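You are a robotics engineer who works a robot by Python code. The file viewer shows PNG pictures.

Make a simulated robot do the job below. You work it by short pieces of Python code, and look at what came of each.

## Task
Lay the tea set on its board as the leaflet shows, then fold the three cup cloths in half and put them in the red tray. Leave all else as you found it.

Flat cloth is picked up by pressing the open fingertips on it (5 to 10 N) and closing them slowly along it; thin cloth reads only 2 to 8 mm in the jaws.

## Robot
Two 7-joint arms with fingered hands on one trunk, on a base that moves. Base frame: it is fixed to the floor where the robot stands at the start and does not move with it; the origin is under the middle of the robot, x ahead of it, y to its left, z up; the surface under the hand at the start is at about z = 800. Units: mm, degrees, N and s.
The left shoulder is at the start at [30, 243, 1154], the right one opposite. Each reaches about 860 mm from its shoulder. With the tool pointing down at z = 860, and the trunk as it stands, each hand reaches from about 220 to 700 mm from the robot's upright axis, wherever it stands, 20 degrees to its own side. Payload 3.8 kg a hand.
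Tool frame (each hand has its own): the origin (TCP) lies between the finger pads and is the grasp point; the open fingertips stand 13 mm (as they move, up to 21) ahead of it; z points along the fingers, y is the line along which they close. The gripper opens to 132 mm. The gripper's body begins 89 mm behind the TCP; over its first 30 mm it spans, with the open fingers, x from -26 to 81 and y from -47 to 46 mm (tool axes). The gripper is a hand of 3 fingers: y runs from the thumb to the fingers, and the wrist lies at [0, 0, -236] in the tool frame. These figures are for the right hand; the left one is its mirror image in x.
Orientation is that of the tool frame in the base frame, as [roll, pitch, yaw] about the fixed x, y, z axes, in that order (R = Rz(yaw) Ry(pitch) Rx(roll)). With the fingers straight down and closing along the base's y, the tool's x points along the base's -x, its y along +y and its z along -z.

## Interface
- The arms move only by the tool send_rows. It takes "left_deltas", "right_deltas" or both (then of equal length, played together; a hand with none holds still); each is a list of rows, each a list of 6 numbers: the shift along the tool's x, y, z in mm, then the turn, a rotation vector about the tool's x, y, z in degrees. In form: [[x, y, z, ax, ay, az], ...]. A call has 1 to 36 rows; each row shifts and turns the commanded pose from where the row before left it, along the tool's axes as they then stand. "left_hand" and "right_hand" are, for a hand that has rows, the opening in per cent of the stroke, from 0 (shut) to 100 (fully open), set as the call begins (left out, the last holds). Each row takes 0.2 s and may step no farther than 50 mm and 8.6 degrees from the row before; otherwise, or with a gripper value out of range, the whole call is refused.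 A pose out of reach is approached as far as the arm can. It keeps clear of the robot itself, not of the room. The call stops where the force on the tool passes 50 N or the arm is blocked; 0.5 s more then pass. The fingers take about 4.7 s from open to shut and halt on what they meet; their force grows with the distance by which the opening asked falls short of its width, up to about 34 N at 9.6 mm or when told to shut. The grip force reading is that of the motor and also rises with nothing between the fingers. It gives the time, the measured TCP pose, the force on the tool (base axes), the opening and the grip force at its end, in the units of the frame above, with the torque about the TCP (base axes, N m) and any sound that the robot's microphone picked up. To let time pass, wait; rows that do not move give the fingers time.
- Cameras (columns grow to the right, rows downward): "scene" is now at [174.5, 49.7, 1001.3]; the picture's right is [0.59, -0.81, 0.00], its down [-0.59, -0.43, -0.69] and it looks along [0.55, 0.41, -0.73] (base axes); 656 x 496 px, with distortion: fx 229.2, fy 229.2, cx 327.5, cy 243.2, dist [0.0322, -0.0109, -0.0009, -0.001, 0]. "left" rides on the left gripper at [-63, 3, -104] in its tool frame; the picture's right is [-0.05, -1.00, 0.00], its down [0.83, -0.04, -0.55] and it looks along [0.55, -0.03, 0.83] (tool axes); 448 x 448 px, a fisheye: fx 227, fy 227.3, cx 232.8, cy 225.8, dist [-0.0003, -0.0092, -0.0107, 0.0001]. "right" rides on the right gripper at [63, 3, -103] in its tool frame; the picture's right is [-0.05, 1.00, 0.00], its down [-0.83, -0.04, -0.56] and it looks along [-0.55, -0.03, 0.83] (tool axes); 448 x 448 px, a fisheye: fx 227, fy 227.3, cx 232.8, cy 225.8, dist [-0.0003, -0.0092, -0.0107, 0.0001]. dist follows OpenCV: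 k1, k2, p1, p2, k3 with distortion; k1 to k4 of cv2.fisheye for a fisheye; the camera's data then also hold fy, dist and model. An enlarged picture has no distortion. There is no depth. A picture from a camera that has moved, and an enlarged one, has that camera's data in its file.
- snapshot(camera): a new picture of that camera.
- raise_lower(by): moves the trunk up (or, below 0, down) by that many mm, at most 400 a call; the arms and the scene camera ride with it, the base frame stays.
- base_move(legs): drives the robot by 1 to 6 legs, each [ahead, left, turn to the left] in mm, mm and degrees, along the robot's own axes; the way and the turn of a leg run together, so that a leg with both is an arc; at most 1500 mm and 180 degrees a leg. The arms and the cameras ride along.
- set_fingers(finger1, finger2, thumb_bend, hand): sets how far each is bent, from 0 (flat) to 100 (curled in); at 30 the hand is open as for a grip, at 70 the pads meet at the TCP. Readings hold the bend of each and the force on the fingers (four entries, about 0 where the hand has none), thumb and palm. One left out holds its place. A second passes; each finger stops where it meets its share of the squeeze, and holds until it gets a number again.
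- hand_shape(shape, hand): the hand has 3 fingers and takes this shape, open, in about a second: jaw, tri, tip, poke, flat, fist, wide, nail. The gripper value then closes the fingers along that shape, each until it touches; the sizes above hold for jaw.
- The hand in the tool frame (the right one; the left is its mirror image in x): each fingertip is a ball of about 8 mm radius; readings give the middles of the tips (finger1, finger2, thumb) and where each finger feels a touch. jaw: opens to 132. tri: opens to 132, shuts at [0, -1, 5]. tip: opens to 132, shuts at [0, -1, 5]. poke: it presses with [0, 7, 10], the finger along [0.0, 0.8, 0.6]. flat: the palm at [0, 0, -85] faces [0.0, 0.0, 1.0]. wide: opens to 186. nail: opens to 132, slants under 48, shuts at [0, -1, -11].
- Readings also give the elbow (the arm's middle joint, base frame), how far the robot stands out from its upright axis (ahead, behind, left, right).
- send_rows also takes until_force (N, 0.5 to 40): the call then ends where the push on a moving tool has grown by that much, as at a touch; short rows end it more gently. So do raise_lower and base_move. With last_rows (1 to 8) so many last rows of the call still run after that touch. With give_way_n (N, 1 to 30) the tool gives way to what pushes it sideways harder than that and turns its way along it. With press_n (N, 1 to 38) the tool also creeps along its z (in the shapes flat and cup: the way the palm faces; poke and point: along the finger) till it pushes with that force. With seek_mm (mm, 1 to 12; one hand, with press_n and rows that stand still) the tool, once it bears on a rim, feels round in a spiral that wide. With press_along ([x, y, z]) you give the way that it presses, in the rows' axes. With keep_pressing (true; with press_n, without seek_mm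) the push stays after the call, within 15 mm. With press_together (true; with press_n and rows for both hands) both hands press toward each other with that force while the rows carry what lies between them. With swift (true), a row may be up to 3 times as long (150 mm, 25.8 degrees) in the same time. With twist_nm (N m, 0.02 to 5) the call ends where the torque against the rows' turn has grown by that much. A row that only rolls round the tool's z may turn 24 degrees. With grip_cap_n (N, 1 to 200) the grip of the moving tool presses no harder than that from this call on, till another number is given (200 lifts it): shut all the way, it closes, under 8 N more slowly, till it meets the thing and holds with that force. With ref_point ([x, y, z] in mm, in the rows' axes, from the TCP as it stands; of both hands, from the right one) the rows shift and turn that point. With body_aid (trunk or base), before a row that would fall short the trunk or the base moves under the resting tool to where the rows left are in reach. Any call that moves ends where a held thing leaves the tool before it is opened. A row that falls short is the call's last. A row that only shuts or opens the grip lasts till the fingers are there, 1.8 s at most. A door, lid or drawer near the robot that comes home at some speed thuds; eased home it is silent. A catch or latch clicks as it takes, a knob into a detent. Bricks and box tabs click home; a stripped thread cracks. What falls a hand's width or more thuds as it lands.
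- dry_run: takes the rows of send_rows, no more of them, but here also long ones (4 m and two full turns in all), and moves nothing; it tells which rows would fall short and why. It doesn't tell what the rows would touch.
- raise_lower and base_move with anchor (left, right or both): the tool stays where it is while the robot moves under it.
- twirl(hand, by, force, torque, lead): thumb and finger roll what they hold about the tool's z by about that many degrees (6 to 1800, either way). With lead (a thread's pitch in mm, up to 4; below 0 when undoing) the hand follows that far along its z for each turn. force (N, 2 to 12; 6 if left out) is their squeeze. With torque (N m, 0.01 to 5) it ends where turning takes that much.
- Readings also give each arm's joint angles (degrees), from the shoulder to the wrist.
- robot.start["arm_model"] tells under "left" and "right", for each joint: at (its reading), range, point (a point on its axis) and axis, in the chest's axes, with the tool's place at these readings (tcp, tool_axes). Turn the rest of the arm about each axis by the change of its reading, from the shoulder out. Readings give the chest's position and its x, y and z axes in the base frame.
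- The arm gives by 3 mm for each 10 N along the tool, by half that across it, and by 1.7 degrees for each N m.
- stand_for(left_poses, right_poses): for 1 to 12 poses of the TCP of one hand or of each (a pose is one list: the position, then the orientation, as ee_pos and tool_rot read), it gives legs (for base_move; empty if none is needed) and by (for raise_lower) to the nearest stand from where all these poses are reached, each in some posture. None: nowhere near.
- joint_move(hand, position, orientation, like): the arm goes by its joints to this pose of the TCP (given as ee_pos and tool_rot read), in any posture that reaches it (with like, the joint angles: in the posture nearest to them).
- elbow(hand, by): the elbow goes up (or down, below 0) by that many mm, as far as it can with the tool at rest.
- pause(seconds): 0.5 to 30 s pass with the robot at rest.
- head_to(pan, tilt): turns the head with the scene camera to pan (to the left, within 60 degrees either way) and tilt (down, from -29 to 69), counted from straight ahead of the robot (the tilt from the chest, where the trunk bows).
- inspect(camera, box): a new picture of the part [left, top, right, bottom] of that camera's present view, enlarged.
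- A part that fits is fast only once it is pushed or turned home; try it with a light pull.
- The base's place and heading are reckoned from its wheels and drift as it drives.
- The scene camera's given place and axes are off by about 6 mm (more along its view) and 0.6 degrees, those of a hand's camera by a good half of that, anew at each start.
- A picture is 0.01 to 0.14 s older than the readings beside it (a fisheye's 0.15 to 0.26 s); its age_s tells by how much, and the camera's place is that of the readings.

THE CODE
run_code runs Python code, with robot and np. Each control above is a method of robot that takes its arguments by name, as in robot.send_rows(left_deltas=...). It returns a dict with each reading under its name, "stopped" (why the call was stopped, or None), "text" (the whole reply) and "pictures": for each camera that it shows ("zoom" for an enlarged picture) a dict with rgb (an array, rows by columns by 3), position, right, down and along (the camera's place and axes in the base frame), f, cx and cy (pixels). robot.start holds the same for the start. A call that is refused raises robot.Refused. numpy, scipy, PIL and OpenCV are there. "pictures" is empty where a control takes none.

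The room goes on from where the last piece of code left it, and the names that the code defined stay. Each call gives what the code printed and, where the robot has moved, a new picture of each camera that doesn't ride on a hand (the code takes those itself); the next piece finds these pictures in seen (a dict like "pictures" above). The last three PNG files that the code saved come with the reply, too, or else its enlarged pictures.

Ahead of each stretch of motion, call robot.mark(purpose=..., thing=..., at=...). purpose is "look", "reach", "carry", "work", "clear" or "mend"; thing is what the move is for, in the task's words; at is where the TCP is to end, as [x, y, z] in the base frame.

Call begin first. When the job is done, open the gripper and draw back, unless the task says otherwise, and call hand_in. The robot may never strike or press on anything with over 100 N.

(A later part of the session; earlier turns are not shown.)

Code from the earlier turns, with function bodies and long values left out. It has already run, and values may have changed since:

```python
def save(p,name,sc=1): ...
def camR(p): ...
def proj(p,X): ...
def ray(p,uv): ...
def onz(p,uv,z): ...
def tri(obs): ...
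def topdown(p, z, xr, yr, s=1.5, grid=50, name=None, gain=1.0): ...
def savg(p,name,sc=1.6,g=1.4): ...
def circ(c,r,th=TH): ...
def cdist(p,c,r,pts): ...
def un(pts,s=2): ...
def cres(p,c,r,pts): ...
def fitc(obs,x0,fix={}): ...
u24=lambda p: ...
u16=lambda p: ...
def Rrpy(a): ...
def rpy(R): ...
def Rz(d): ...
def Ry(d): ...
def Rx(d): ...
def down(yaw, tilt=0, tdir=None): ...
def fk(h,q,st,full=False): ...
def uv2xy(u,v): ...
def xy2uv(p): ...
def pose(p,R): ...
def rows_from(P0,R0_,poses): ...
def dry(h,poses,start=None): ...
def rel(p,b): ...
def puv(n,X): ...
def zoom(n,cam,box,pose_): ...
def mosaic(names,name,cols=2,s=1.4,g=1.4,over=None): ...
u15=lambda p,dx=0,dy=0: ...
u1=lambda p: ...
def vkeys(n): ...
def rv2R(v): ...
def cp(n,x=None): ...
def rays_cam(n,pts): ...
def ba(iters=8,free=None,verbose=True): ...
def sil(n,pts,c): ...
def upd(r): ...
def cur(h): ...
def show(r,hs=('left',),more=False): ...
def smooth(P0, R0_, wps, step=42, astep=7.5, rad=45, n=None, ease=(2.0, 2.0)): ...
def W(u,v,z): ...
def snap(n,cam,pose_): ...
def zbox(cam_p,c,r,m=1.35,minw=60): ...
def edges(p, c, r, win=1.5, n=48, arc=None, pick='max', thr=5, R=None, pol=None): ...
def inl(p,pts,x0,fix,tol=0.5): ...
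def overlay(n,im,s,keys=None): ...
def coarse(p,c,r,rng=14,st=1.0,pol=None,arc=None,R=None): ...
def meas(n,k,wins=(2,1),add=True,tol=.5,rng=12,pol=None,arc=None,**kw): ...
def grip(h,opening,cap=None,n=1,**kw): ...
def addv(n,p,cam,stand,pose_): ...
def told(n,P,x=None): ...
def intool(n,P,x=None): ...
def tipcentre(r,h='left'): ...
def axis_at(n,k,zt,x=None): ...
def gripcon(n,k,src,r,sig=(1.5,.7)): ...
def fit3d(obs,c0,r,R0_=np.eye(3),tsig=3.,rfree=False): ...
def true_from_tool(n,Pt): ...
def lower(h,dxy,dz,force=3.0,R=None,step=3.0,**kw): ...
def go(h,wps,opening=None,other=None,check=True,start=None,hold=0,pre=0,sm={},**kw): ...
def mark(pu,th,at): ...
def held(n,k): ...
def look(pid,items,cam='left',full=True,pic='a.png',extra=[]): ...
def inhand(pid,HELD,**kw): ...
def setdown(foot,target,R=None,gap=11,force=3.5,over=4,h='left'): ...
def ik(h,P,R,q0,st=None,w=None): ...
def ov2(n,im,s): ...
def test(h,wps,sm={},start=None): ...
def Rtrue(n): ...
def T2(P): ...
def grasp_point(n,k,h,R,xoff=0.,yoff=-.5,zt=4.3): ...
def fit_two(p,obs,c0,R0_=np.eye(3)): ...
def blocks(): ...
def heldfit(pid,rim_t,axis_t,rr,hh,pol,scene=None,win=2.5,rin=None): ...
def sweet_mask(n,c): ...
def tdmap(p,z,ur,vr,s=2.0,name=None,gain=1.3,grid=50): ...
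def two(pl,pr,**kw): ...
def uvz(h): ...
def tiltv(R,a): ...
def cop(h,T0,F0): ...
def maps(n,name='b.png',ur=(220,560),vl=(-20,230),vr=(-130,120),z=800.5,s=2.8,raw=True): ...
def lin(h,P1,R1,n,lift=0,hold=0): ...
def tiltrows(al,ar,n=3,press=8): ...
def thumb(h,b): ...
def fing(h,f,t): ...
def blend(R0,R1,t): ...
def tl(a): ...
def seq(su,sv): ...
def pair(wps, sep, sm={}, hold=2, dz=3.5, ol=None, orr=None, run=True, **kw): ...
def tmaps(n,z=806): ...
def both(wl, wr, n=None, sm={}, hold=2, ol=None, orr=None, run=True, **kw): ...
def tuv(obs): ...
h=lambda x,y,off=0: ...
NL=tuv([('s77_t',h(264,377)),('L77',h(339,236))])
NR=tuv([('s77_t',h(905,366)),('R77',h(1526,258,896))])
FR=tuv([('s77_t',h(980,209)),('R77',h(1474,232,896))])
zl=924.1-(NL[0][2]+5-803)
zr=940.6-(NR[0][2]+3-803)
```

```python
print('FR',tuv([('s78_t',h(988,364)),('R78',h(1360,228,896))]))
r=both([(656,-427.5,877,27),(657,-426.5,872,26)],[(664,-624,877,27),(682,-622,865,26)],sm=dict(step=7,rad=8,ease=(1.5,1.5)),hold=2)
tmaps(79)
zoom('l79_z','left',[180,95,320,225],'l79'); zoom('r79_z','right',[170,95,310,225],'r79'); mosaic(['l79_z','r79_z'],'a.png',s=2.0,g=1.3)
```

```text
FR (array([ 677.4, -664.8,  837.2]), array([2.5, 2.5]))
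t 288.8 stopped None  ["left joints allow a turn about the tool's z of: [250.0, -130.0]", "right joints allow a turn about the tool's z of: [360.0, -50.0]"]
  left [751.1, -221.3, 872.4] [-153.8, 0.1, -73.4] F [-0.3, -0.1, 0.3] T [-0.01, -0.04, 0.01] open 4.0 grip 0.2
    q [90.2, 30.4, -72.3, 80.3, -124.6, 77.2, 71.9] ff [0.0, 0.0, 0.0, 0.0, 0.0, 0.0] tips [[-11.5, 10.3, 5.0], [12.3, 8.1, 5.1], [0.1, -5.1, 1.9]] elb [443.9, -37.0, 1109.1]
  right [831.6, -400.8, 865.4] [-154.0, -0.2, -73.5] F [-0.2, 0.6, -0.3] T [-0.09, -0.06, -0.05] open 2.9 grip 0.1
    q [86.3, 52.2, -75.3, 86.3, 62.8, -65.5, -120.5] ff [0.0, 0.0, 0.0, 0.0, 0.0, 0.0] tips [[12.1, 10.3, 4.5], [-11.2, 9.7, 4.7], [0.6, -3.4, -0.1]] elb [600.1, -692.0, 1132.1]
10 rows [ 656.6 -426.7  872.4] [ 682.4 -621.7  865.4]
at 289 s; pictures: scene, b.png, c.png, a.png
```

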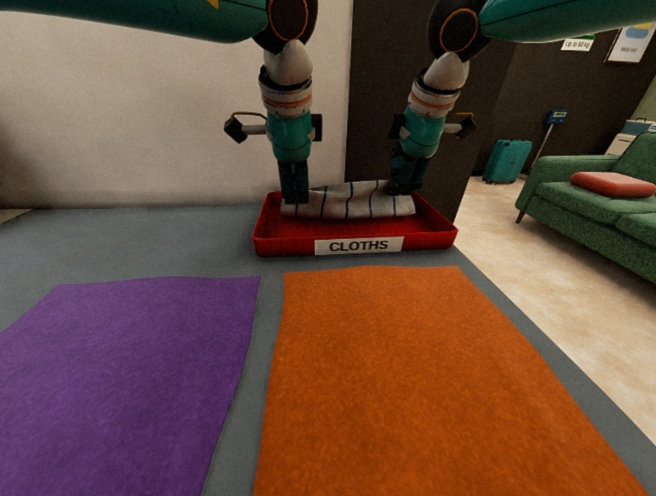

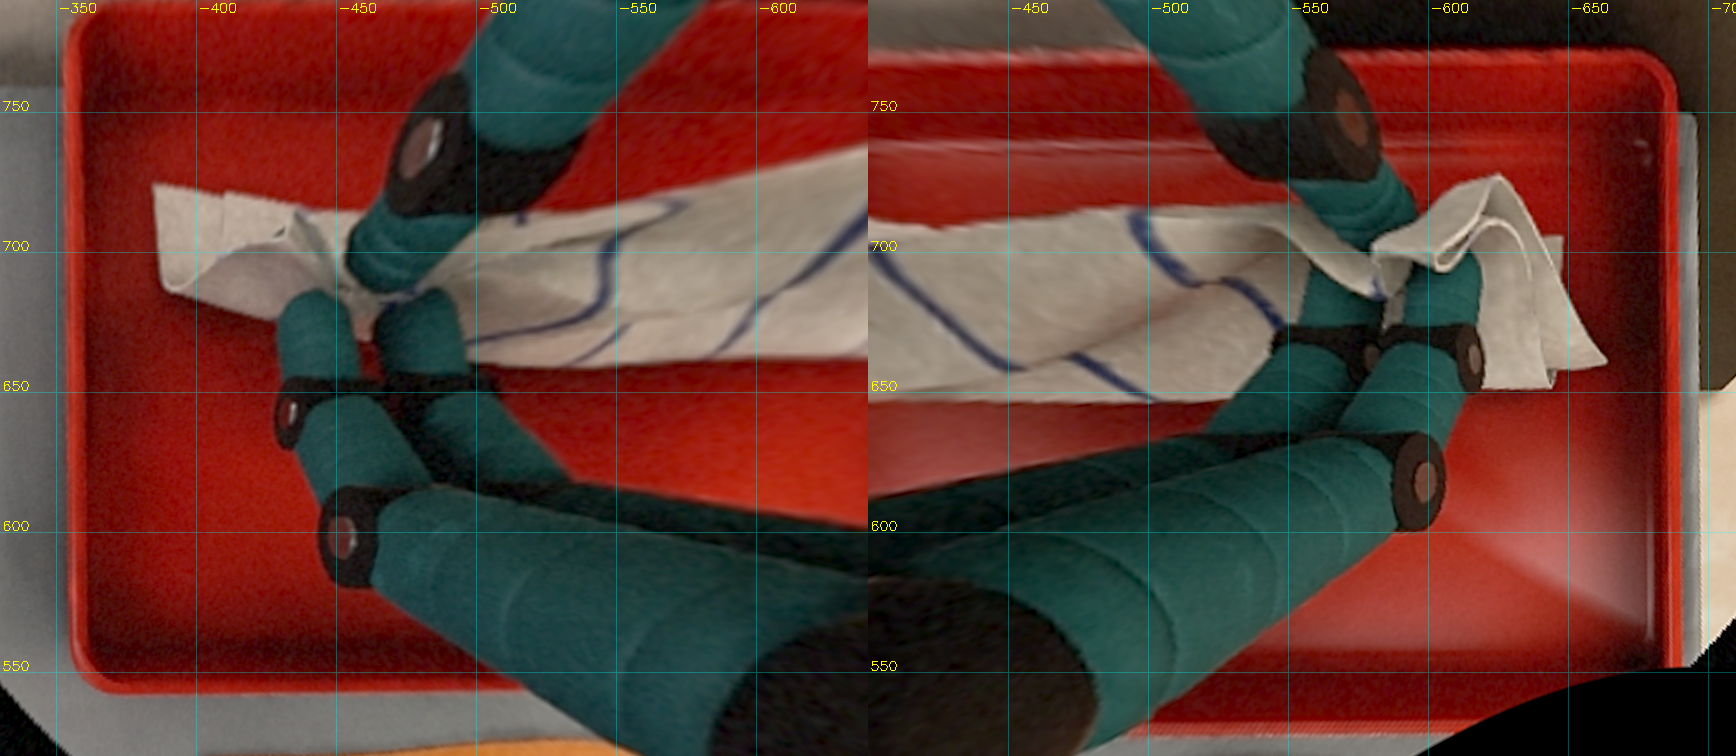

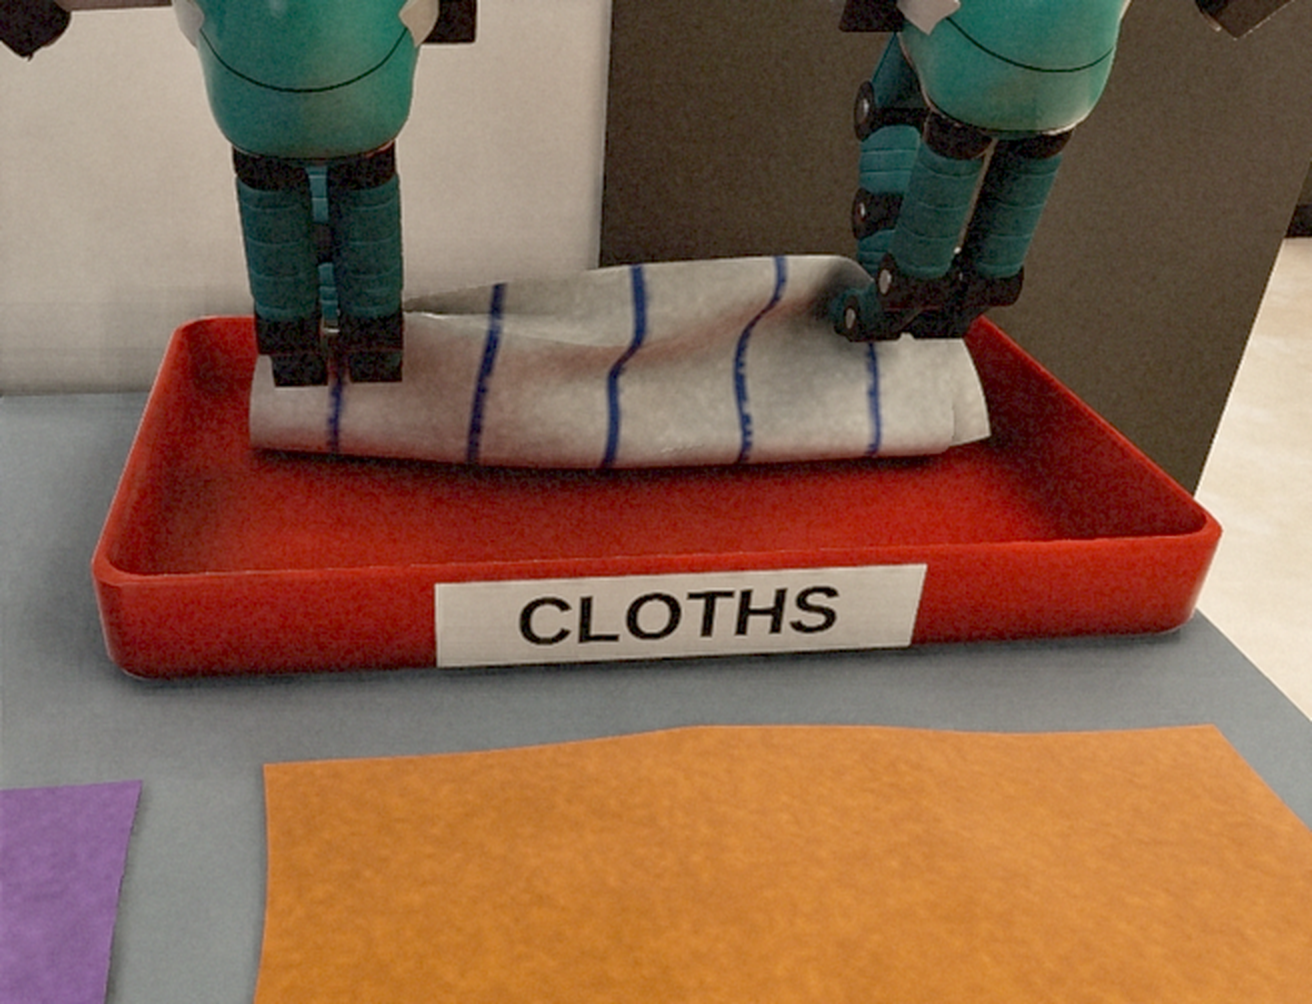

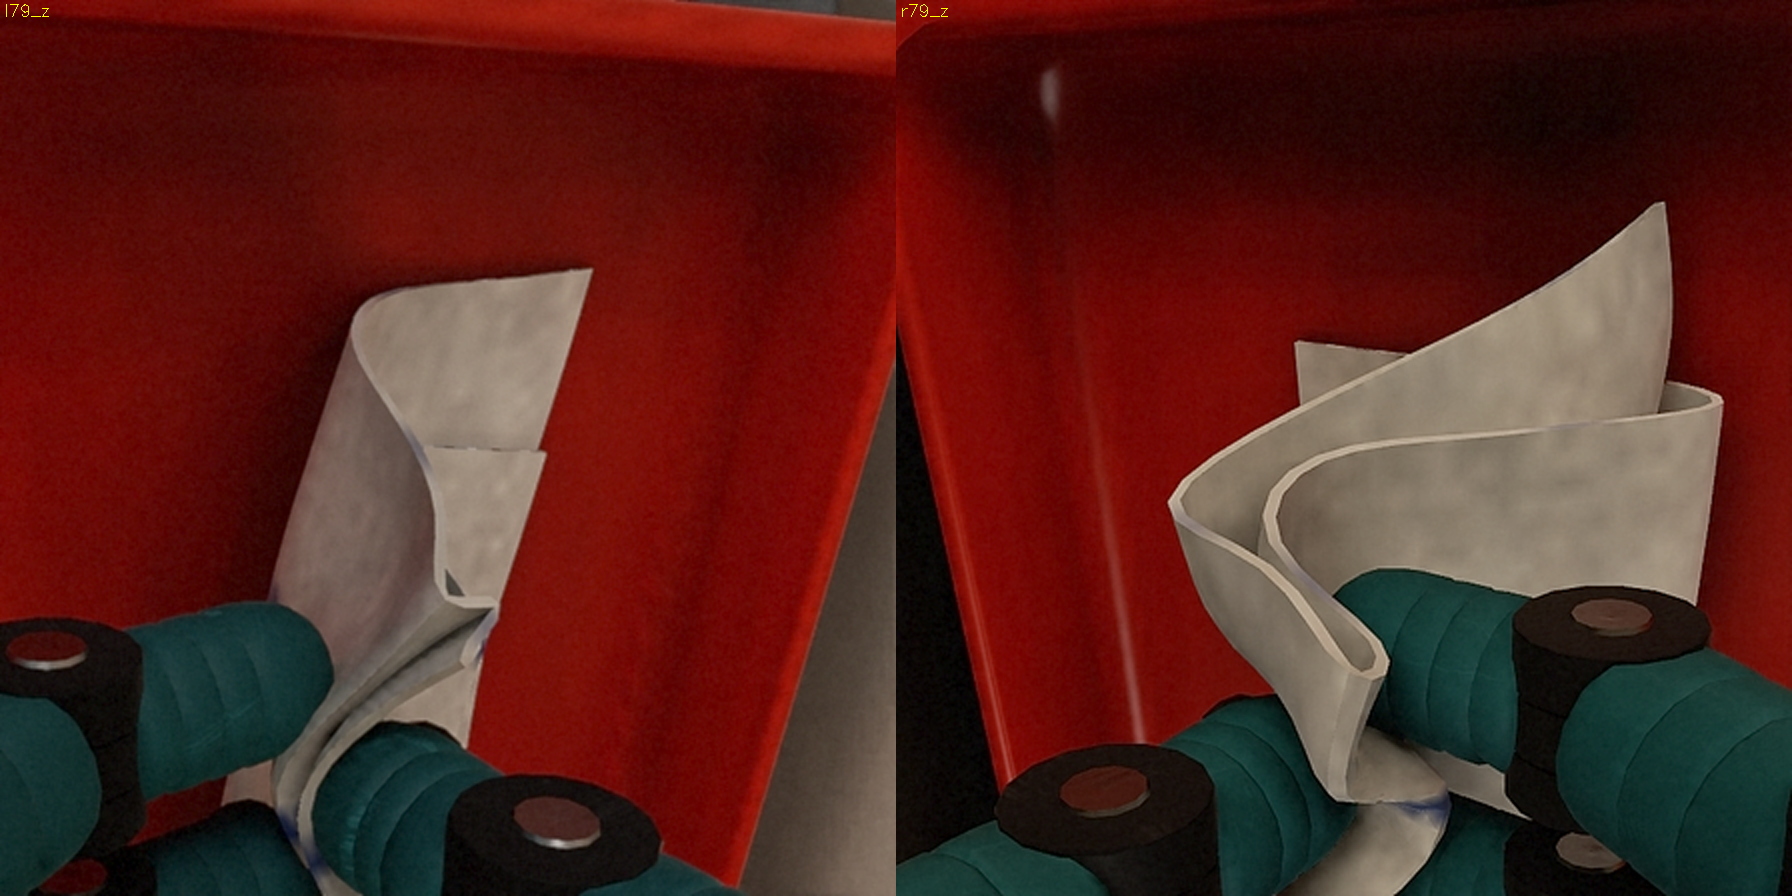

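```python
r=both([(663,-426,880,28),(678,-426.5,884,30),(677,-426.5,876,30)],[(698,-621,876,30),(728,-618,875,36),(728,-618,862,36)],sm=dict(step=8,rad=7,ease=(1.5,1.5)),hold=2)
tmaps(80)
zoom('l80_z','left',[160,95,300,225],'l80'); zoom('r80_z','right',[180,95,320,225],'r80'); mosaic(['l80_z','r80_z'],'a.png',s=2.0,g=1.3)
```

```text
t 291.3 stopped None  ["left joints allow a turn about the tool's z of: [250.0, -120.0]", "right joints allow a turn about the tool's z of: [360.0, -90.0]"]
  left [771.7, -215.0, 875.3] [-150.4, -0.2, -73.4] F [0.4, -0.4, 0.3] T [-0.02, 0.04, 0.01] open 4.0 grip 0.0
    q [90.4, 29.7, -72.6, 77.4, -127.3, 74.5, 71.2] ff [0.0, 0.1, 0.0, 0.1, 0.0, 0.0] tips [[-11.5, 10.3, 5.0], [12.3, 8.1, 5.1], [0.1, -5.1, 1.9]] elb [445.1, -41.0, 1108.8]
  right [874.1, -384.0, 861.2] [-143.9, 0.2, -73.4] F [-0.4, 1.4, 0.0] T [-0.14, -0.01, -0.11] open 2.9 grip 0.0
    q [84.5, 49.2, -75.7, 81.7, 51.4, -57.7, -116.8] ff [0.0, 0.0, 0.0, 0.1, 0.0, 0.0] tips [[12.1, 10.3, 4.5], [-11.2, 9.7, 4.7], [0.6, -3.4, -0.1]] elb [600.9, -680.9, 1116.1]
12 rows [ 678.1 -426.5  875.3] [ 728.  -617.7  861.2]
at 291 s; pictures: scene, b.png, c.png, a.png
```

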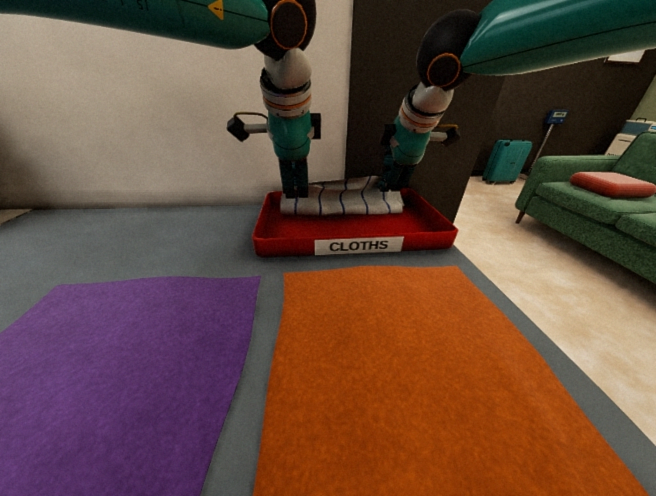

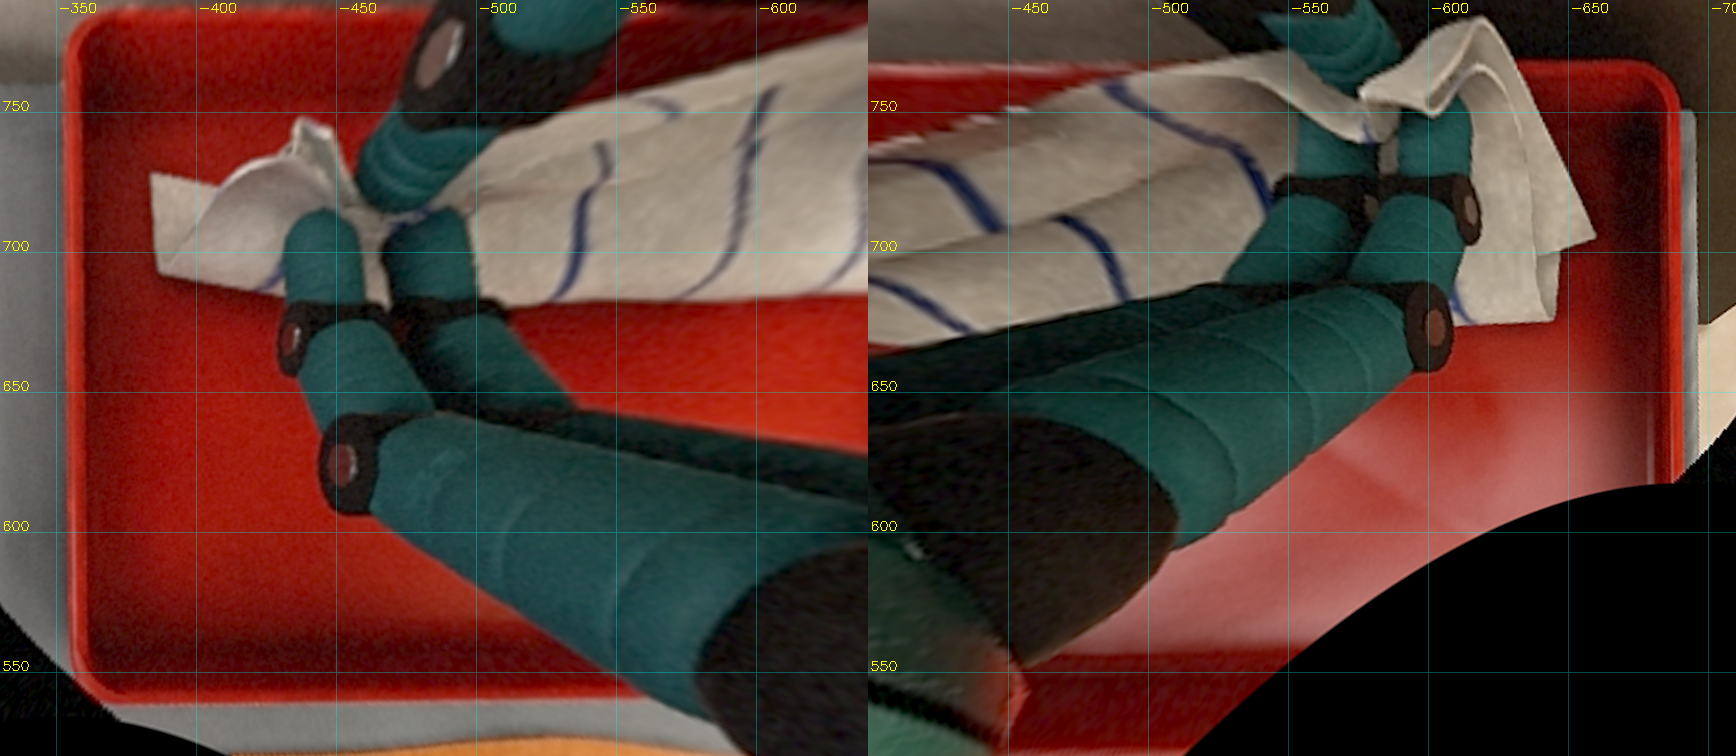

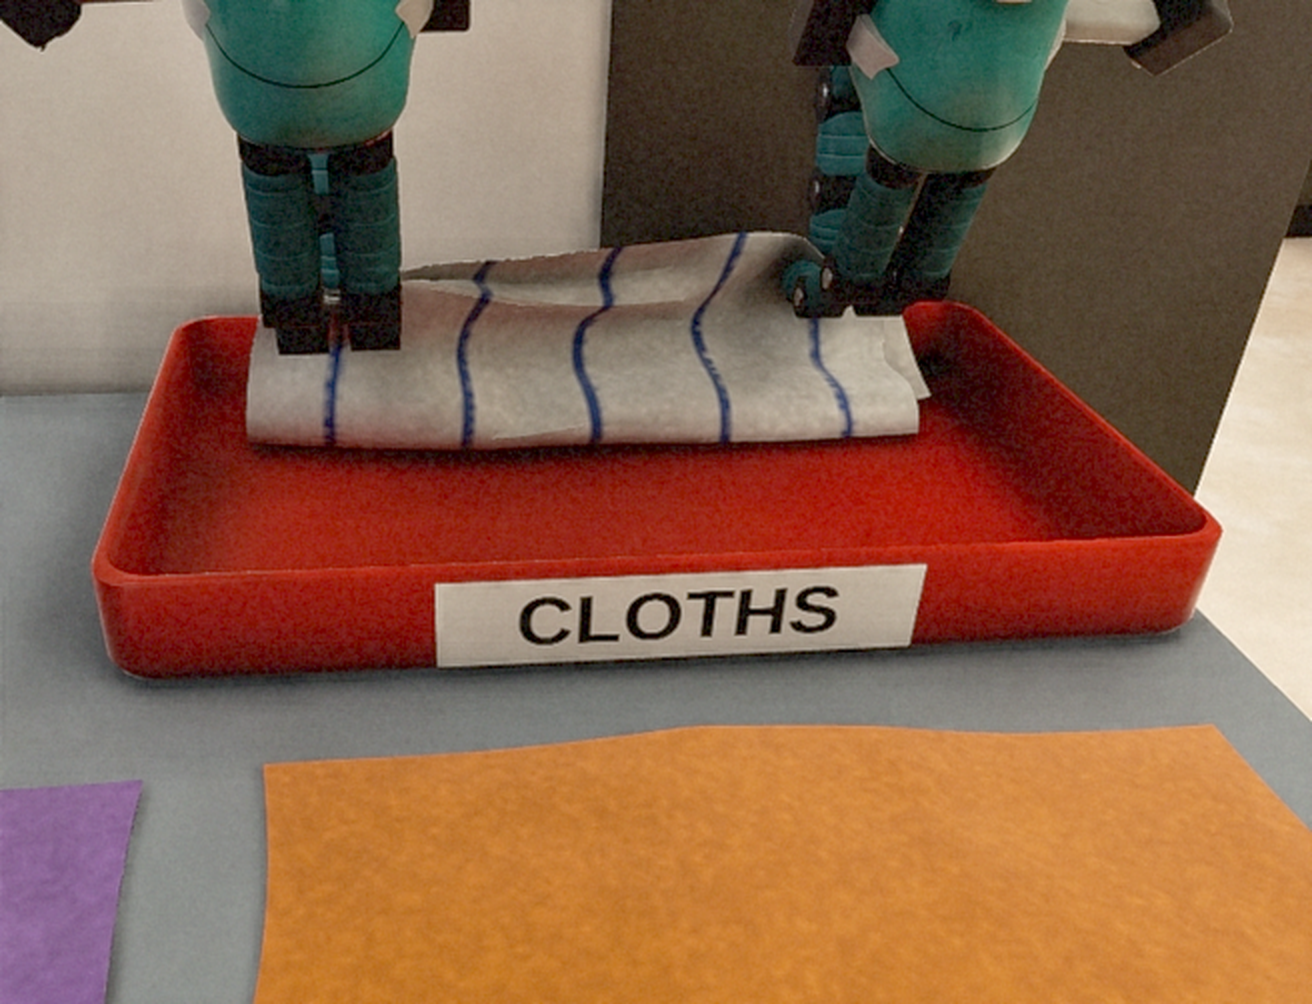

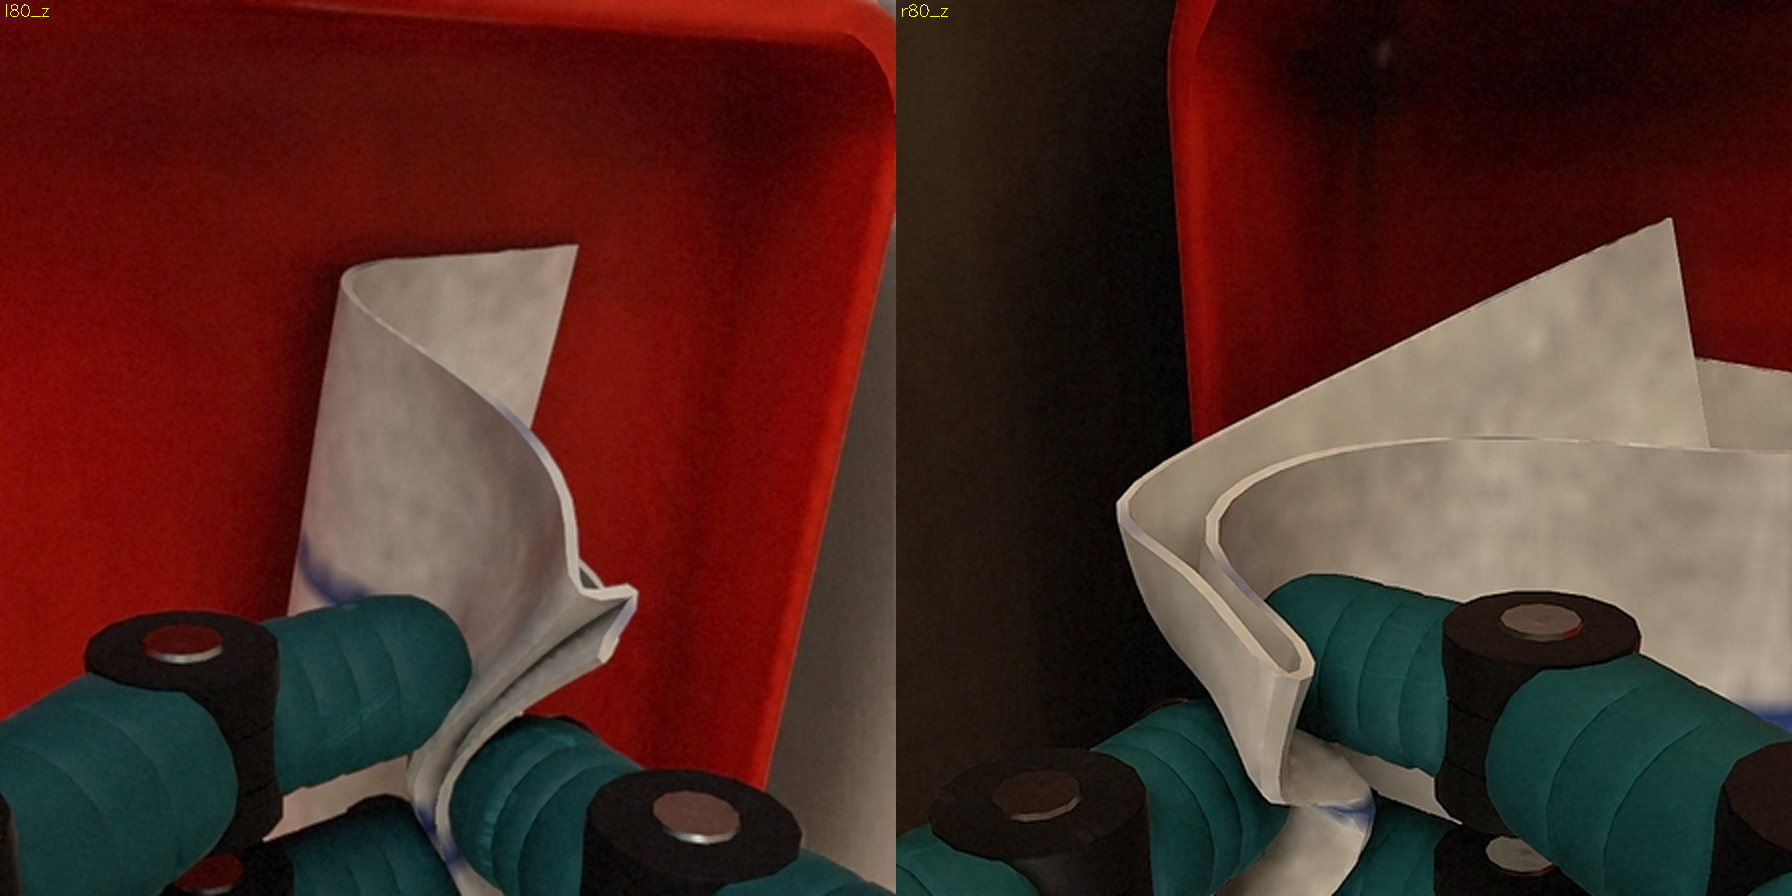

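```python
FR=tuv([('s80_t',h(930,398)),('r80_z',h(1670,218,896))]); print('FR',FR)
zr=861.2-(FR[0][2]-804)-5; zr=max(zr,849); print(zr)
r=both([(675,-426,872,30),(662,-425,866,27),(648,-424,860,23)],[(726,-618,zr,35),(704,-619,zr,29),(684,-619,zr-1,23)],sm=dict(step=6,rad=5,ease=(1.5,1.5)),hold=2)
tmaps(81)
zoom('l81_z','left',[190,95,330,225],'l81'); zoom('r81_z','right',[170,95,310,225],'r81'); mosaic(['l81_z','r81_z'],'a.png',s=2.0,g=1.3)
```

```text
FR (array([ 704.5, -658.2,  812.2]), array([2.5, 2.5]))
849
t 294.0 stopped None  ["left joints allow a turn about the tool's z of: [250.0, -130.0]", "right joints allow a turn about the tool's z of: [360.0, -50.0]"]
  left [741.5, -220.6, 860.6] [-156.7, -0.1, -73.3] F [0.2, -0.4, 0.1] T [-0.03, -0.02, -0.01] open 4.0 grip 0.1
    q [89.8, 30.6, -72.9, 79.8, -121.7, 76.9, 71.1] ff [0.1, 0.1, 0.0, 0.0, 0.0, 0.0] tips [[-11.5, 10.3, 5.0], [12.3, 8.1, 5.1], [0.1, -5.1, 1.9]] elb [441.9, -34.9, 1106.8]
  right [832.2, -398.6, 848.3] [-157.2, -0.1, -73.4] F [-0.2, 1.3, 0.1] T [-0.13, 0.0, -0.06] open 2.9 grip 0.0
    q [86.4, 49.9, -76.4, 81.6, 66.3, -64.9, -123.9] ff [0.1, 0.0, 0.1, 0.0, 0.1, 0.0] tips [[12.1, 10.3, 4.5], [-11.2, 9.7, 4.7], [0.6, -3.4, -0.1]] elb [602.0, -680.9, 1126.9]
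13 rows [ 647.6 -423.2  860.6] [ 683.6 -619.7  848.3]
at 294 s; pictures: scene, b.png, c.png, a.png
```

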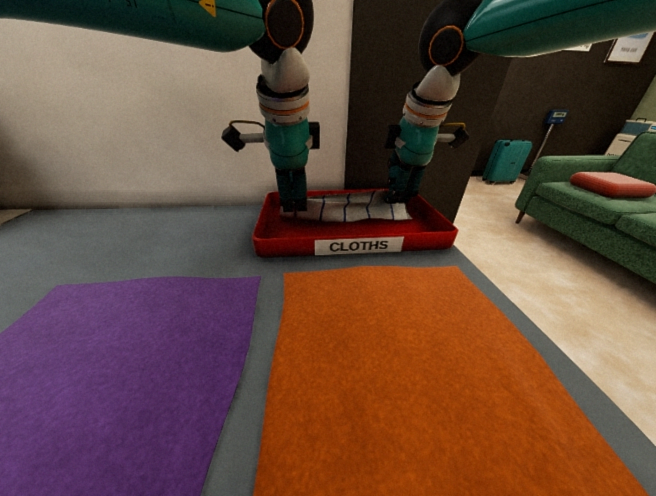

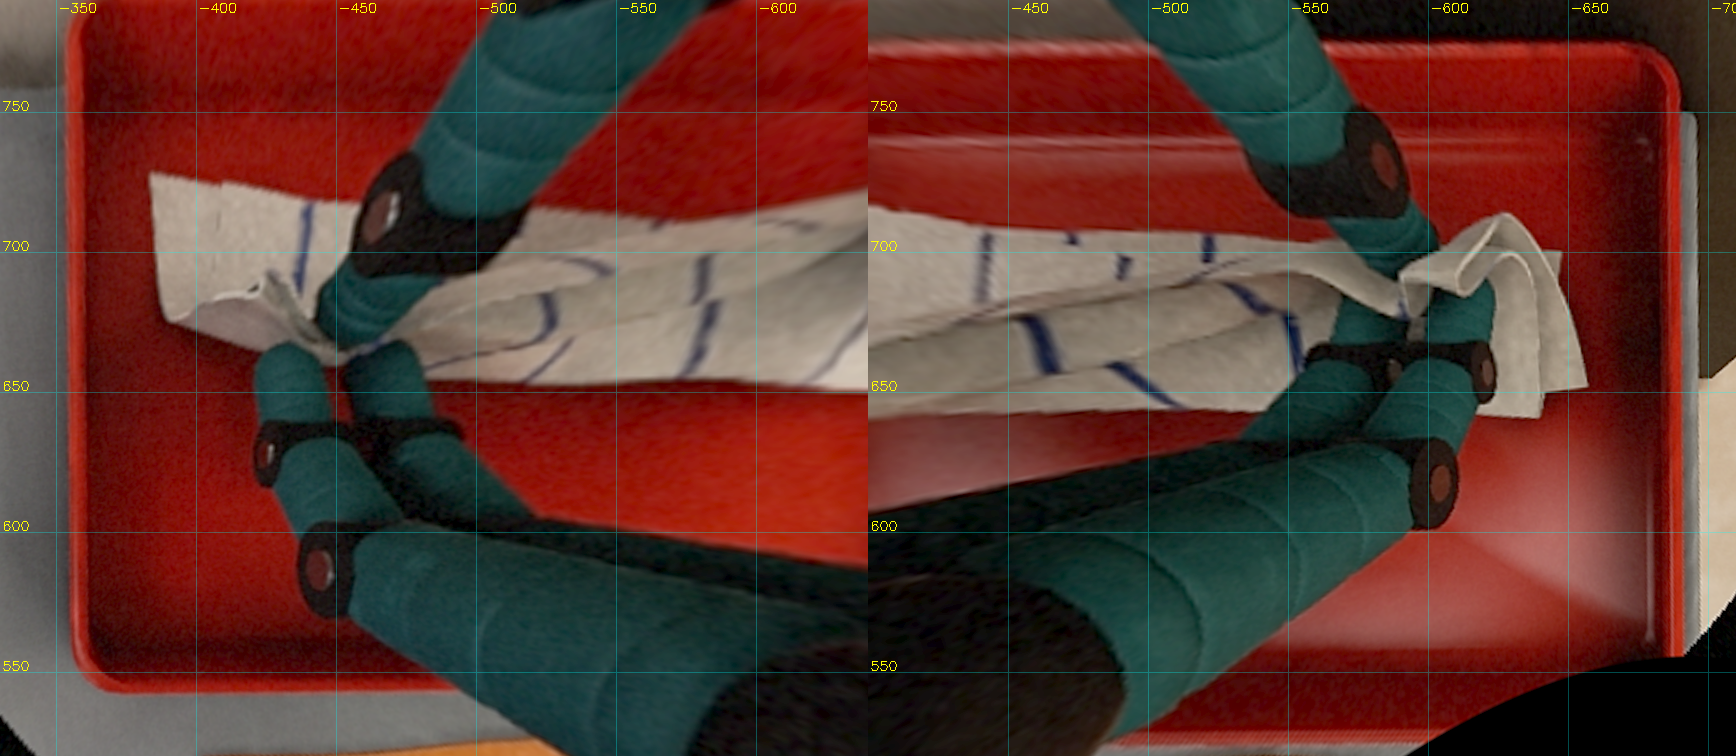

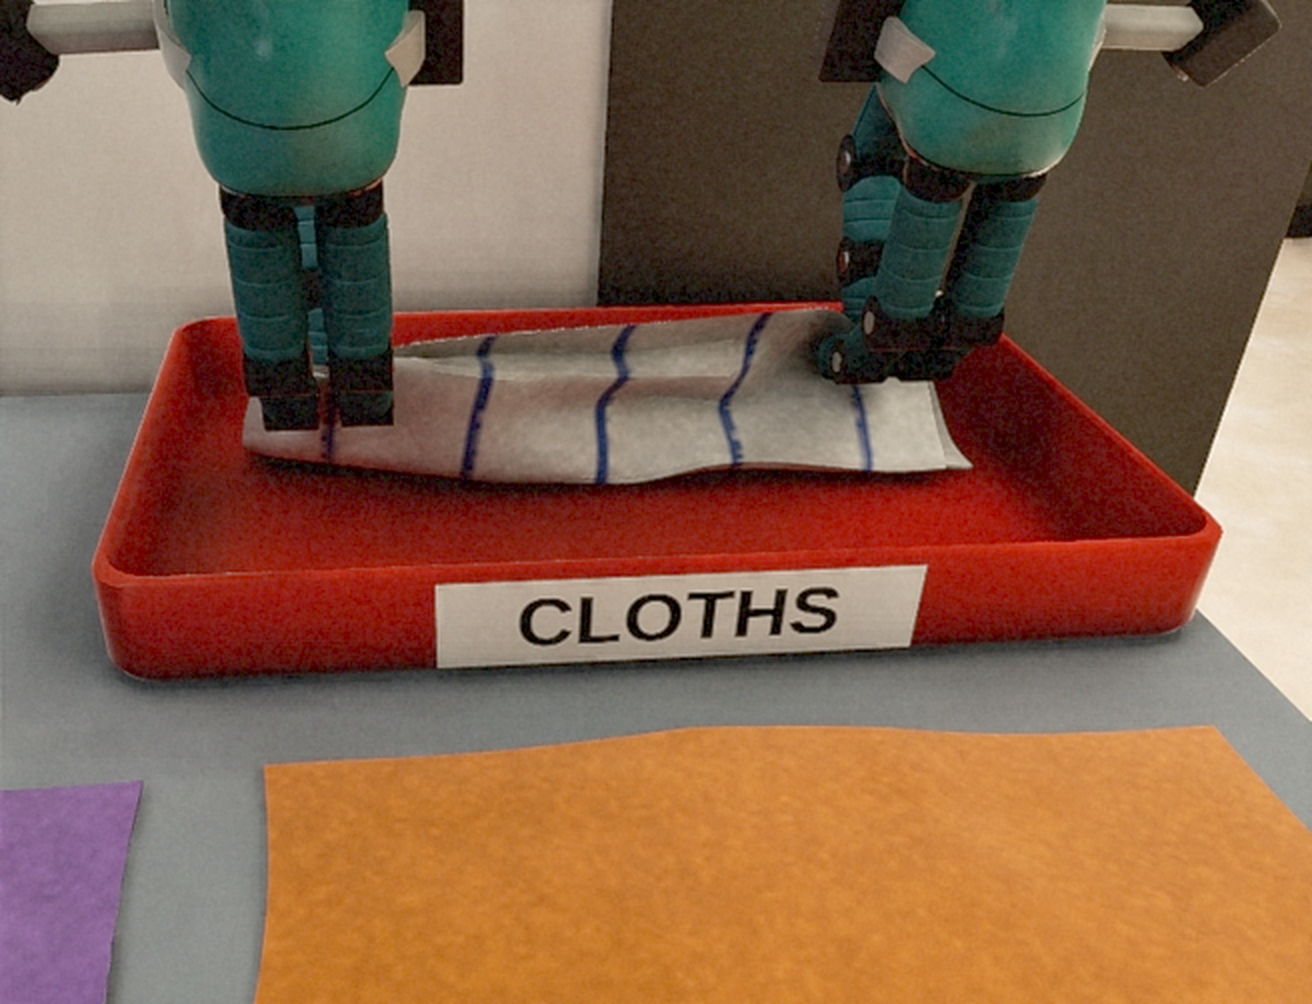

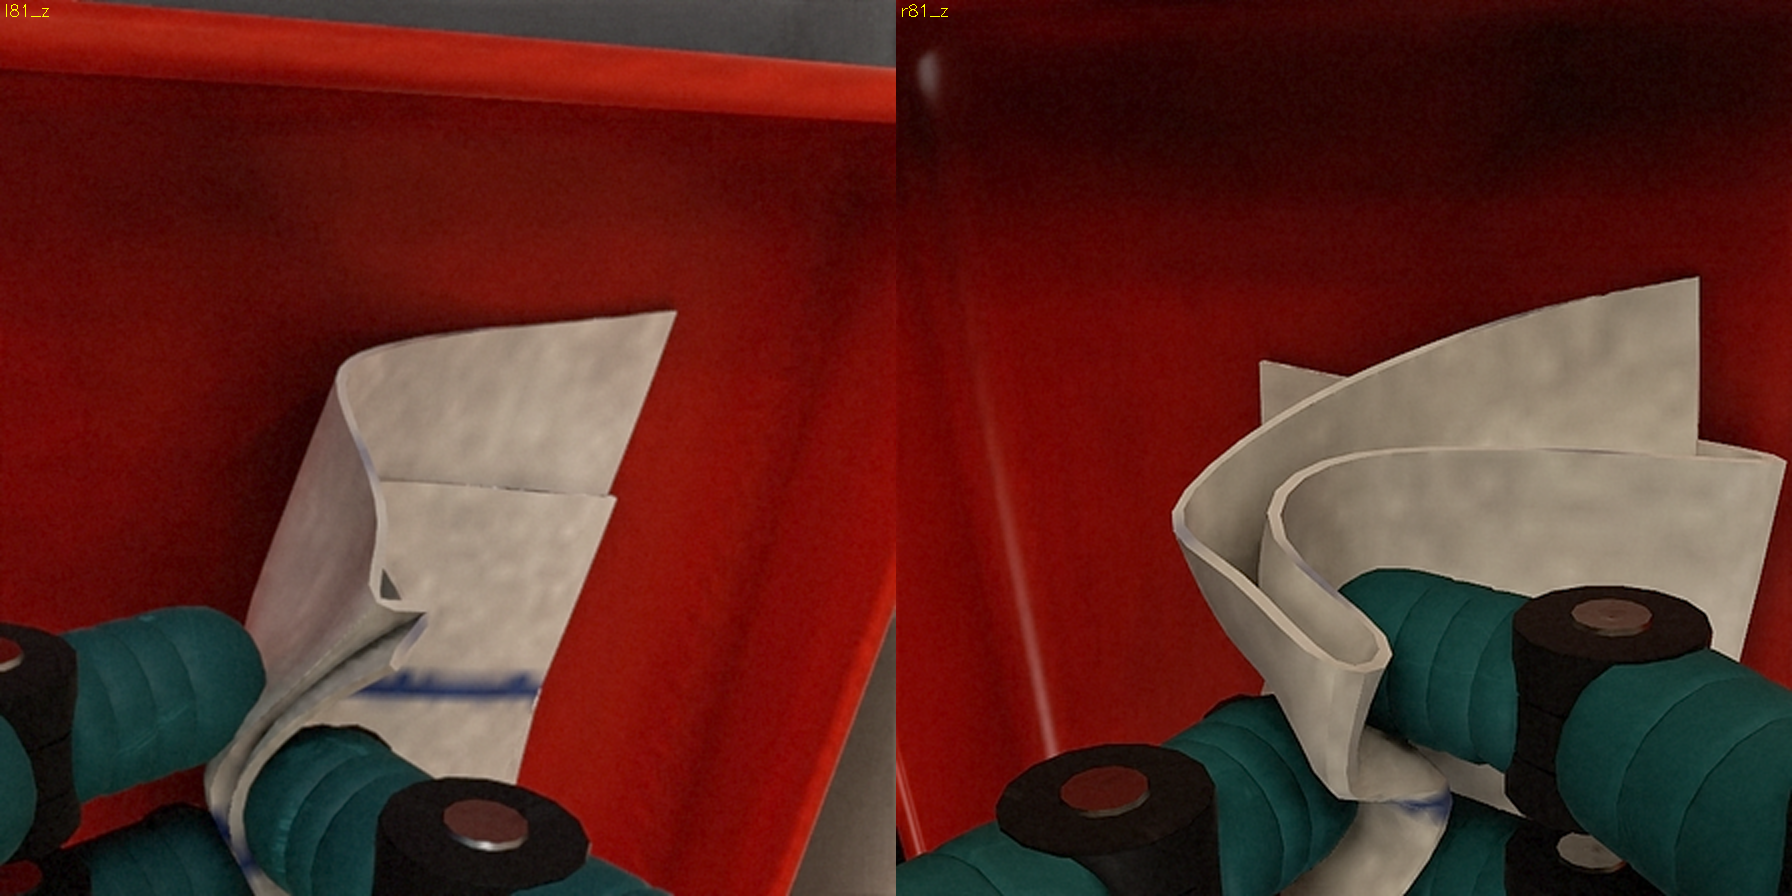

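```python
r=both([(646,-424,868,23),(640,-425,872,23),(632,-424,864,22),(626,-424,855,20),(626,-423,848,20)],[(668,-621,876,25),(640,-622,890,25),(620,-622,872,23),(611,-621,855,21),(618,-621,846,20)],sm=dict(step=9,rad=8,ease=(1.5,1.5)),hold=2)
tmaps(82)
zoom('l82_z','left',[200,95,350,235],'l82'); zoom('r82_z','right',[130,95,280,235],'r82'); mosaic(['l82_z','r82_z'],'a.png',s=2.0,g=1.3)
```

```text
t 297.5 stopped None  ["left joints allow a turn about the tool's z of: [250.0, -130.0]", "right joints allow a turn about the tool's z of: [360.0, -60.0]"]
  left [720.5, -226.6, 848.2] [-160.0, 0.2, -73.3] F [-0.1, -0.1, 0.0] T [-0.01, -0.03, 0.0] open 4.0 grip 0.0
    q [88.6, 30.8, -72.9, 81.8, -119.9, 78.6, 71.8] ff [0.0, 0.0, 0.1, 0.1, 0.0, 0.0] tips [[-11.5, 10.3, 5.0], [12.3, 8.1, 5.1], [0.1, -5.1, 1.9]] elb [440.0, -33.0, 1101.3]
  right [769.7, -418.6, 845.9] [-159.8, 0.2, -73.3] F [-0.5, 0.7, 0.0] T [-0.1, -0.08, -0.06] open 2.9 grip 0.1
    q [83.9, 56.4, -76.1, 97.4, 64.8, -68.7, -115.3] ff [0.1, 0.0, 0.1, 0.0, 0.0, 0.0] tips [[12.1, 10.3, 4.5], [-11.2, 9.7, 4.7], [0.6, -3.4, -0.1]] elb [593.1, -718.1, 1130.2]
17 rows [ 625.7 -423.   848.2] [ 618.  -621.   845.9]
at 298 s; pictures: scene, b.png, c.png, a.png
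```

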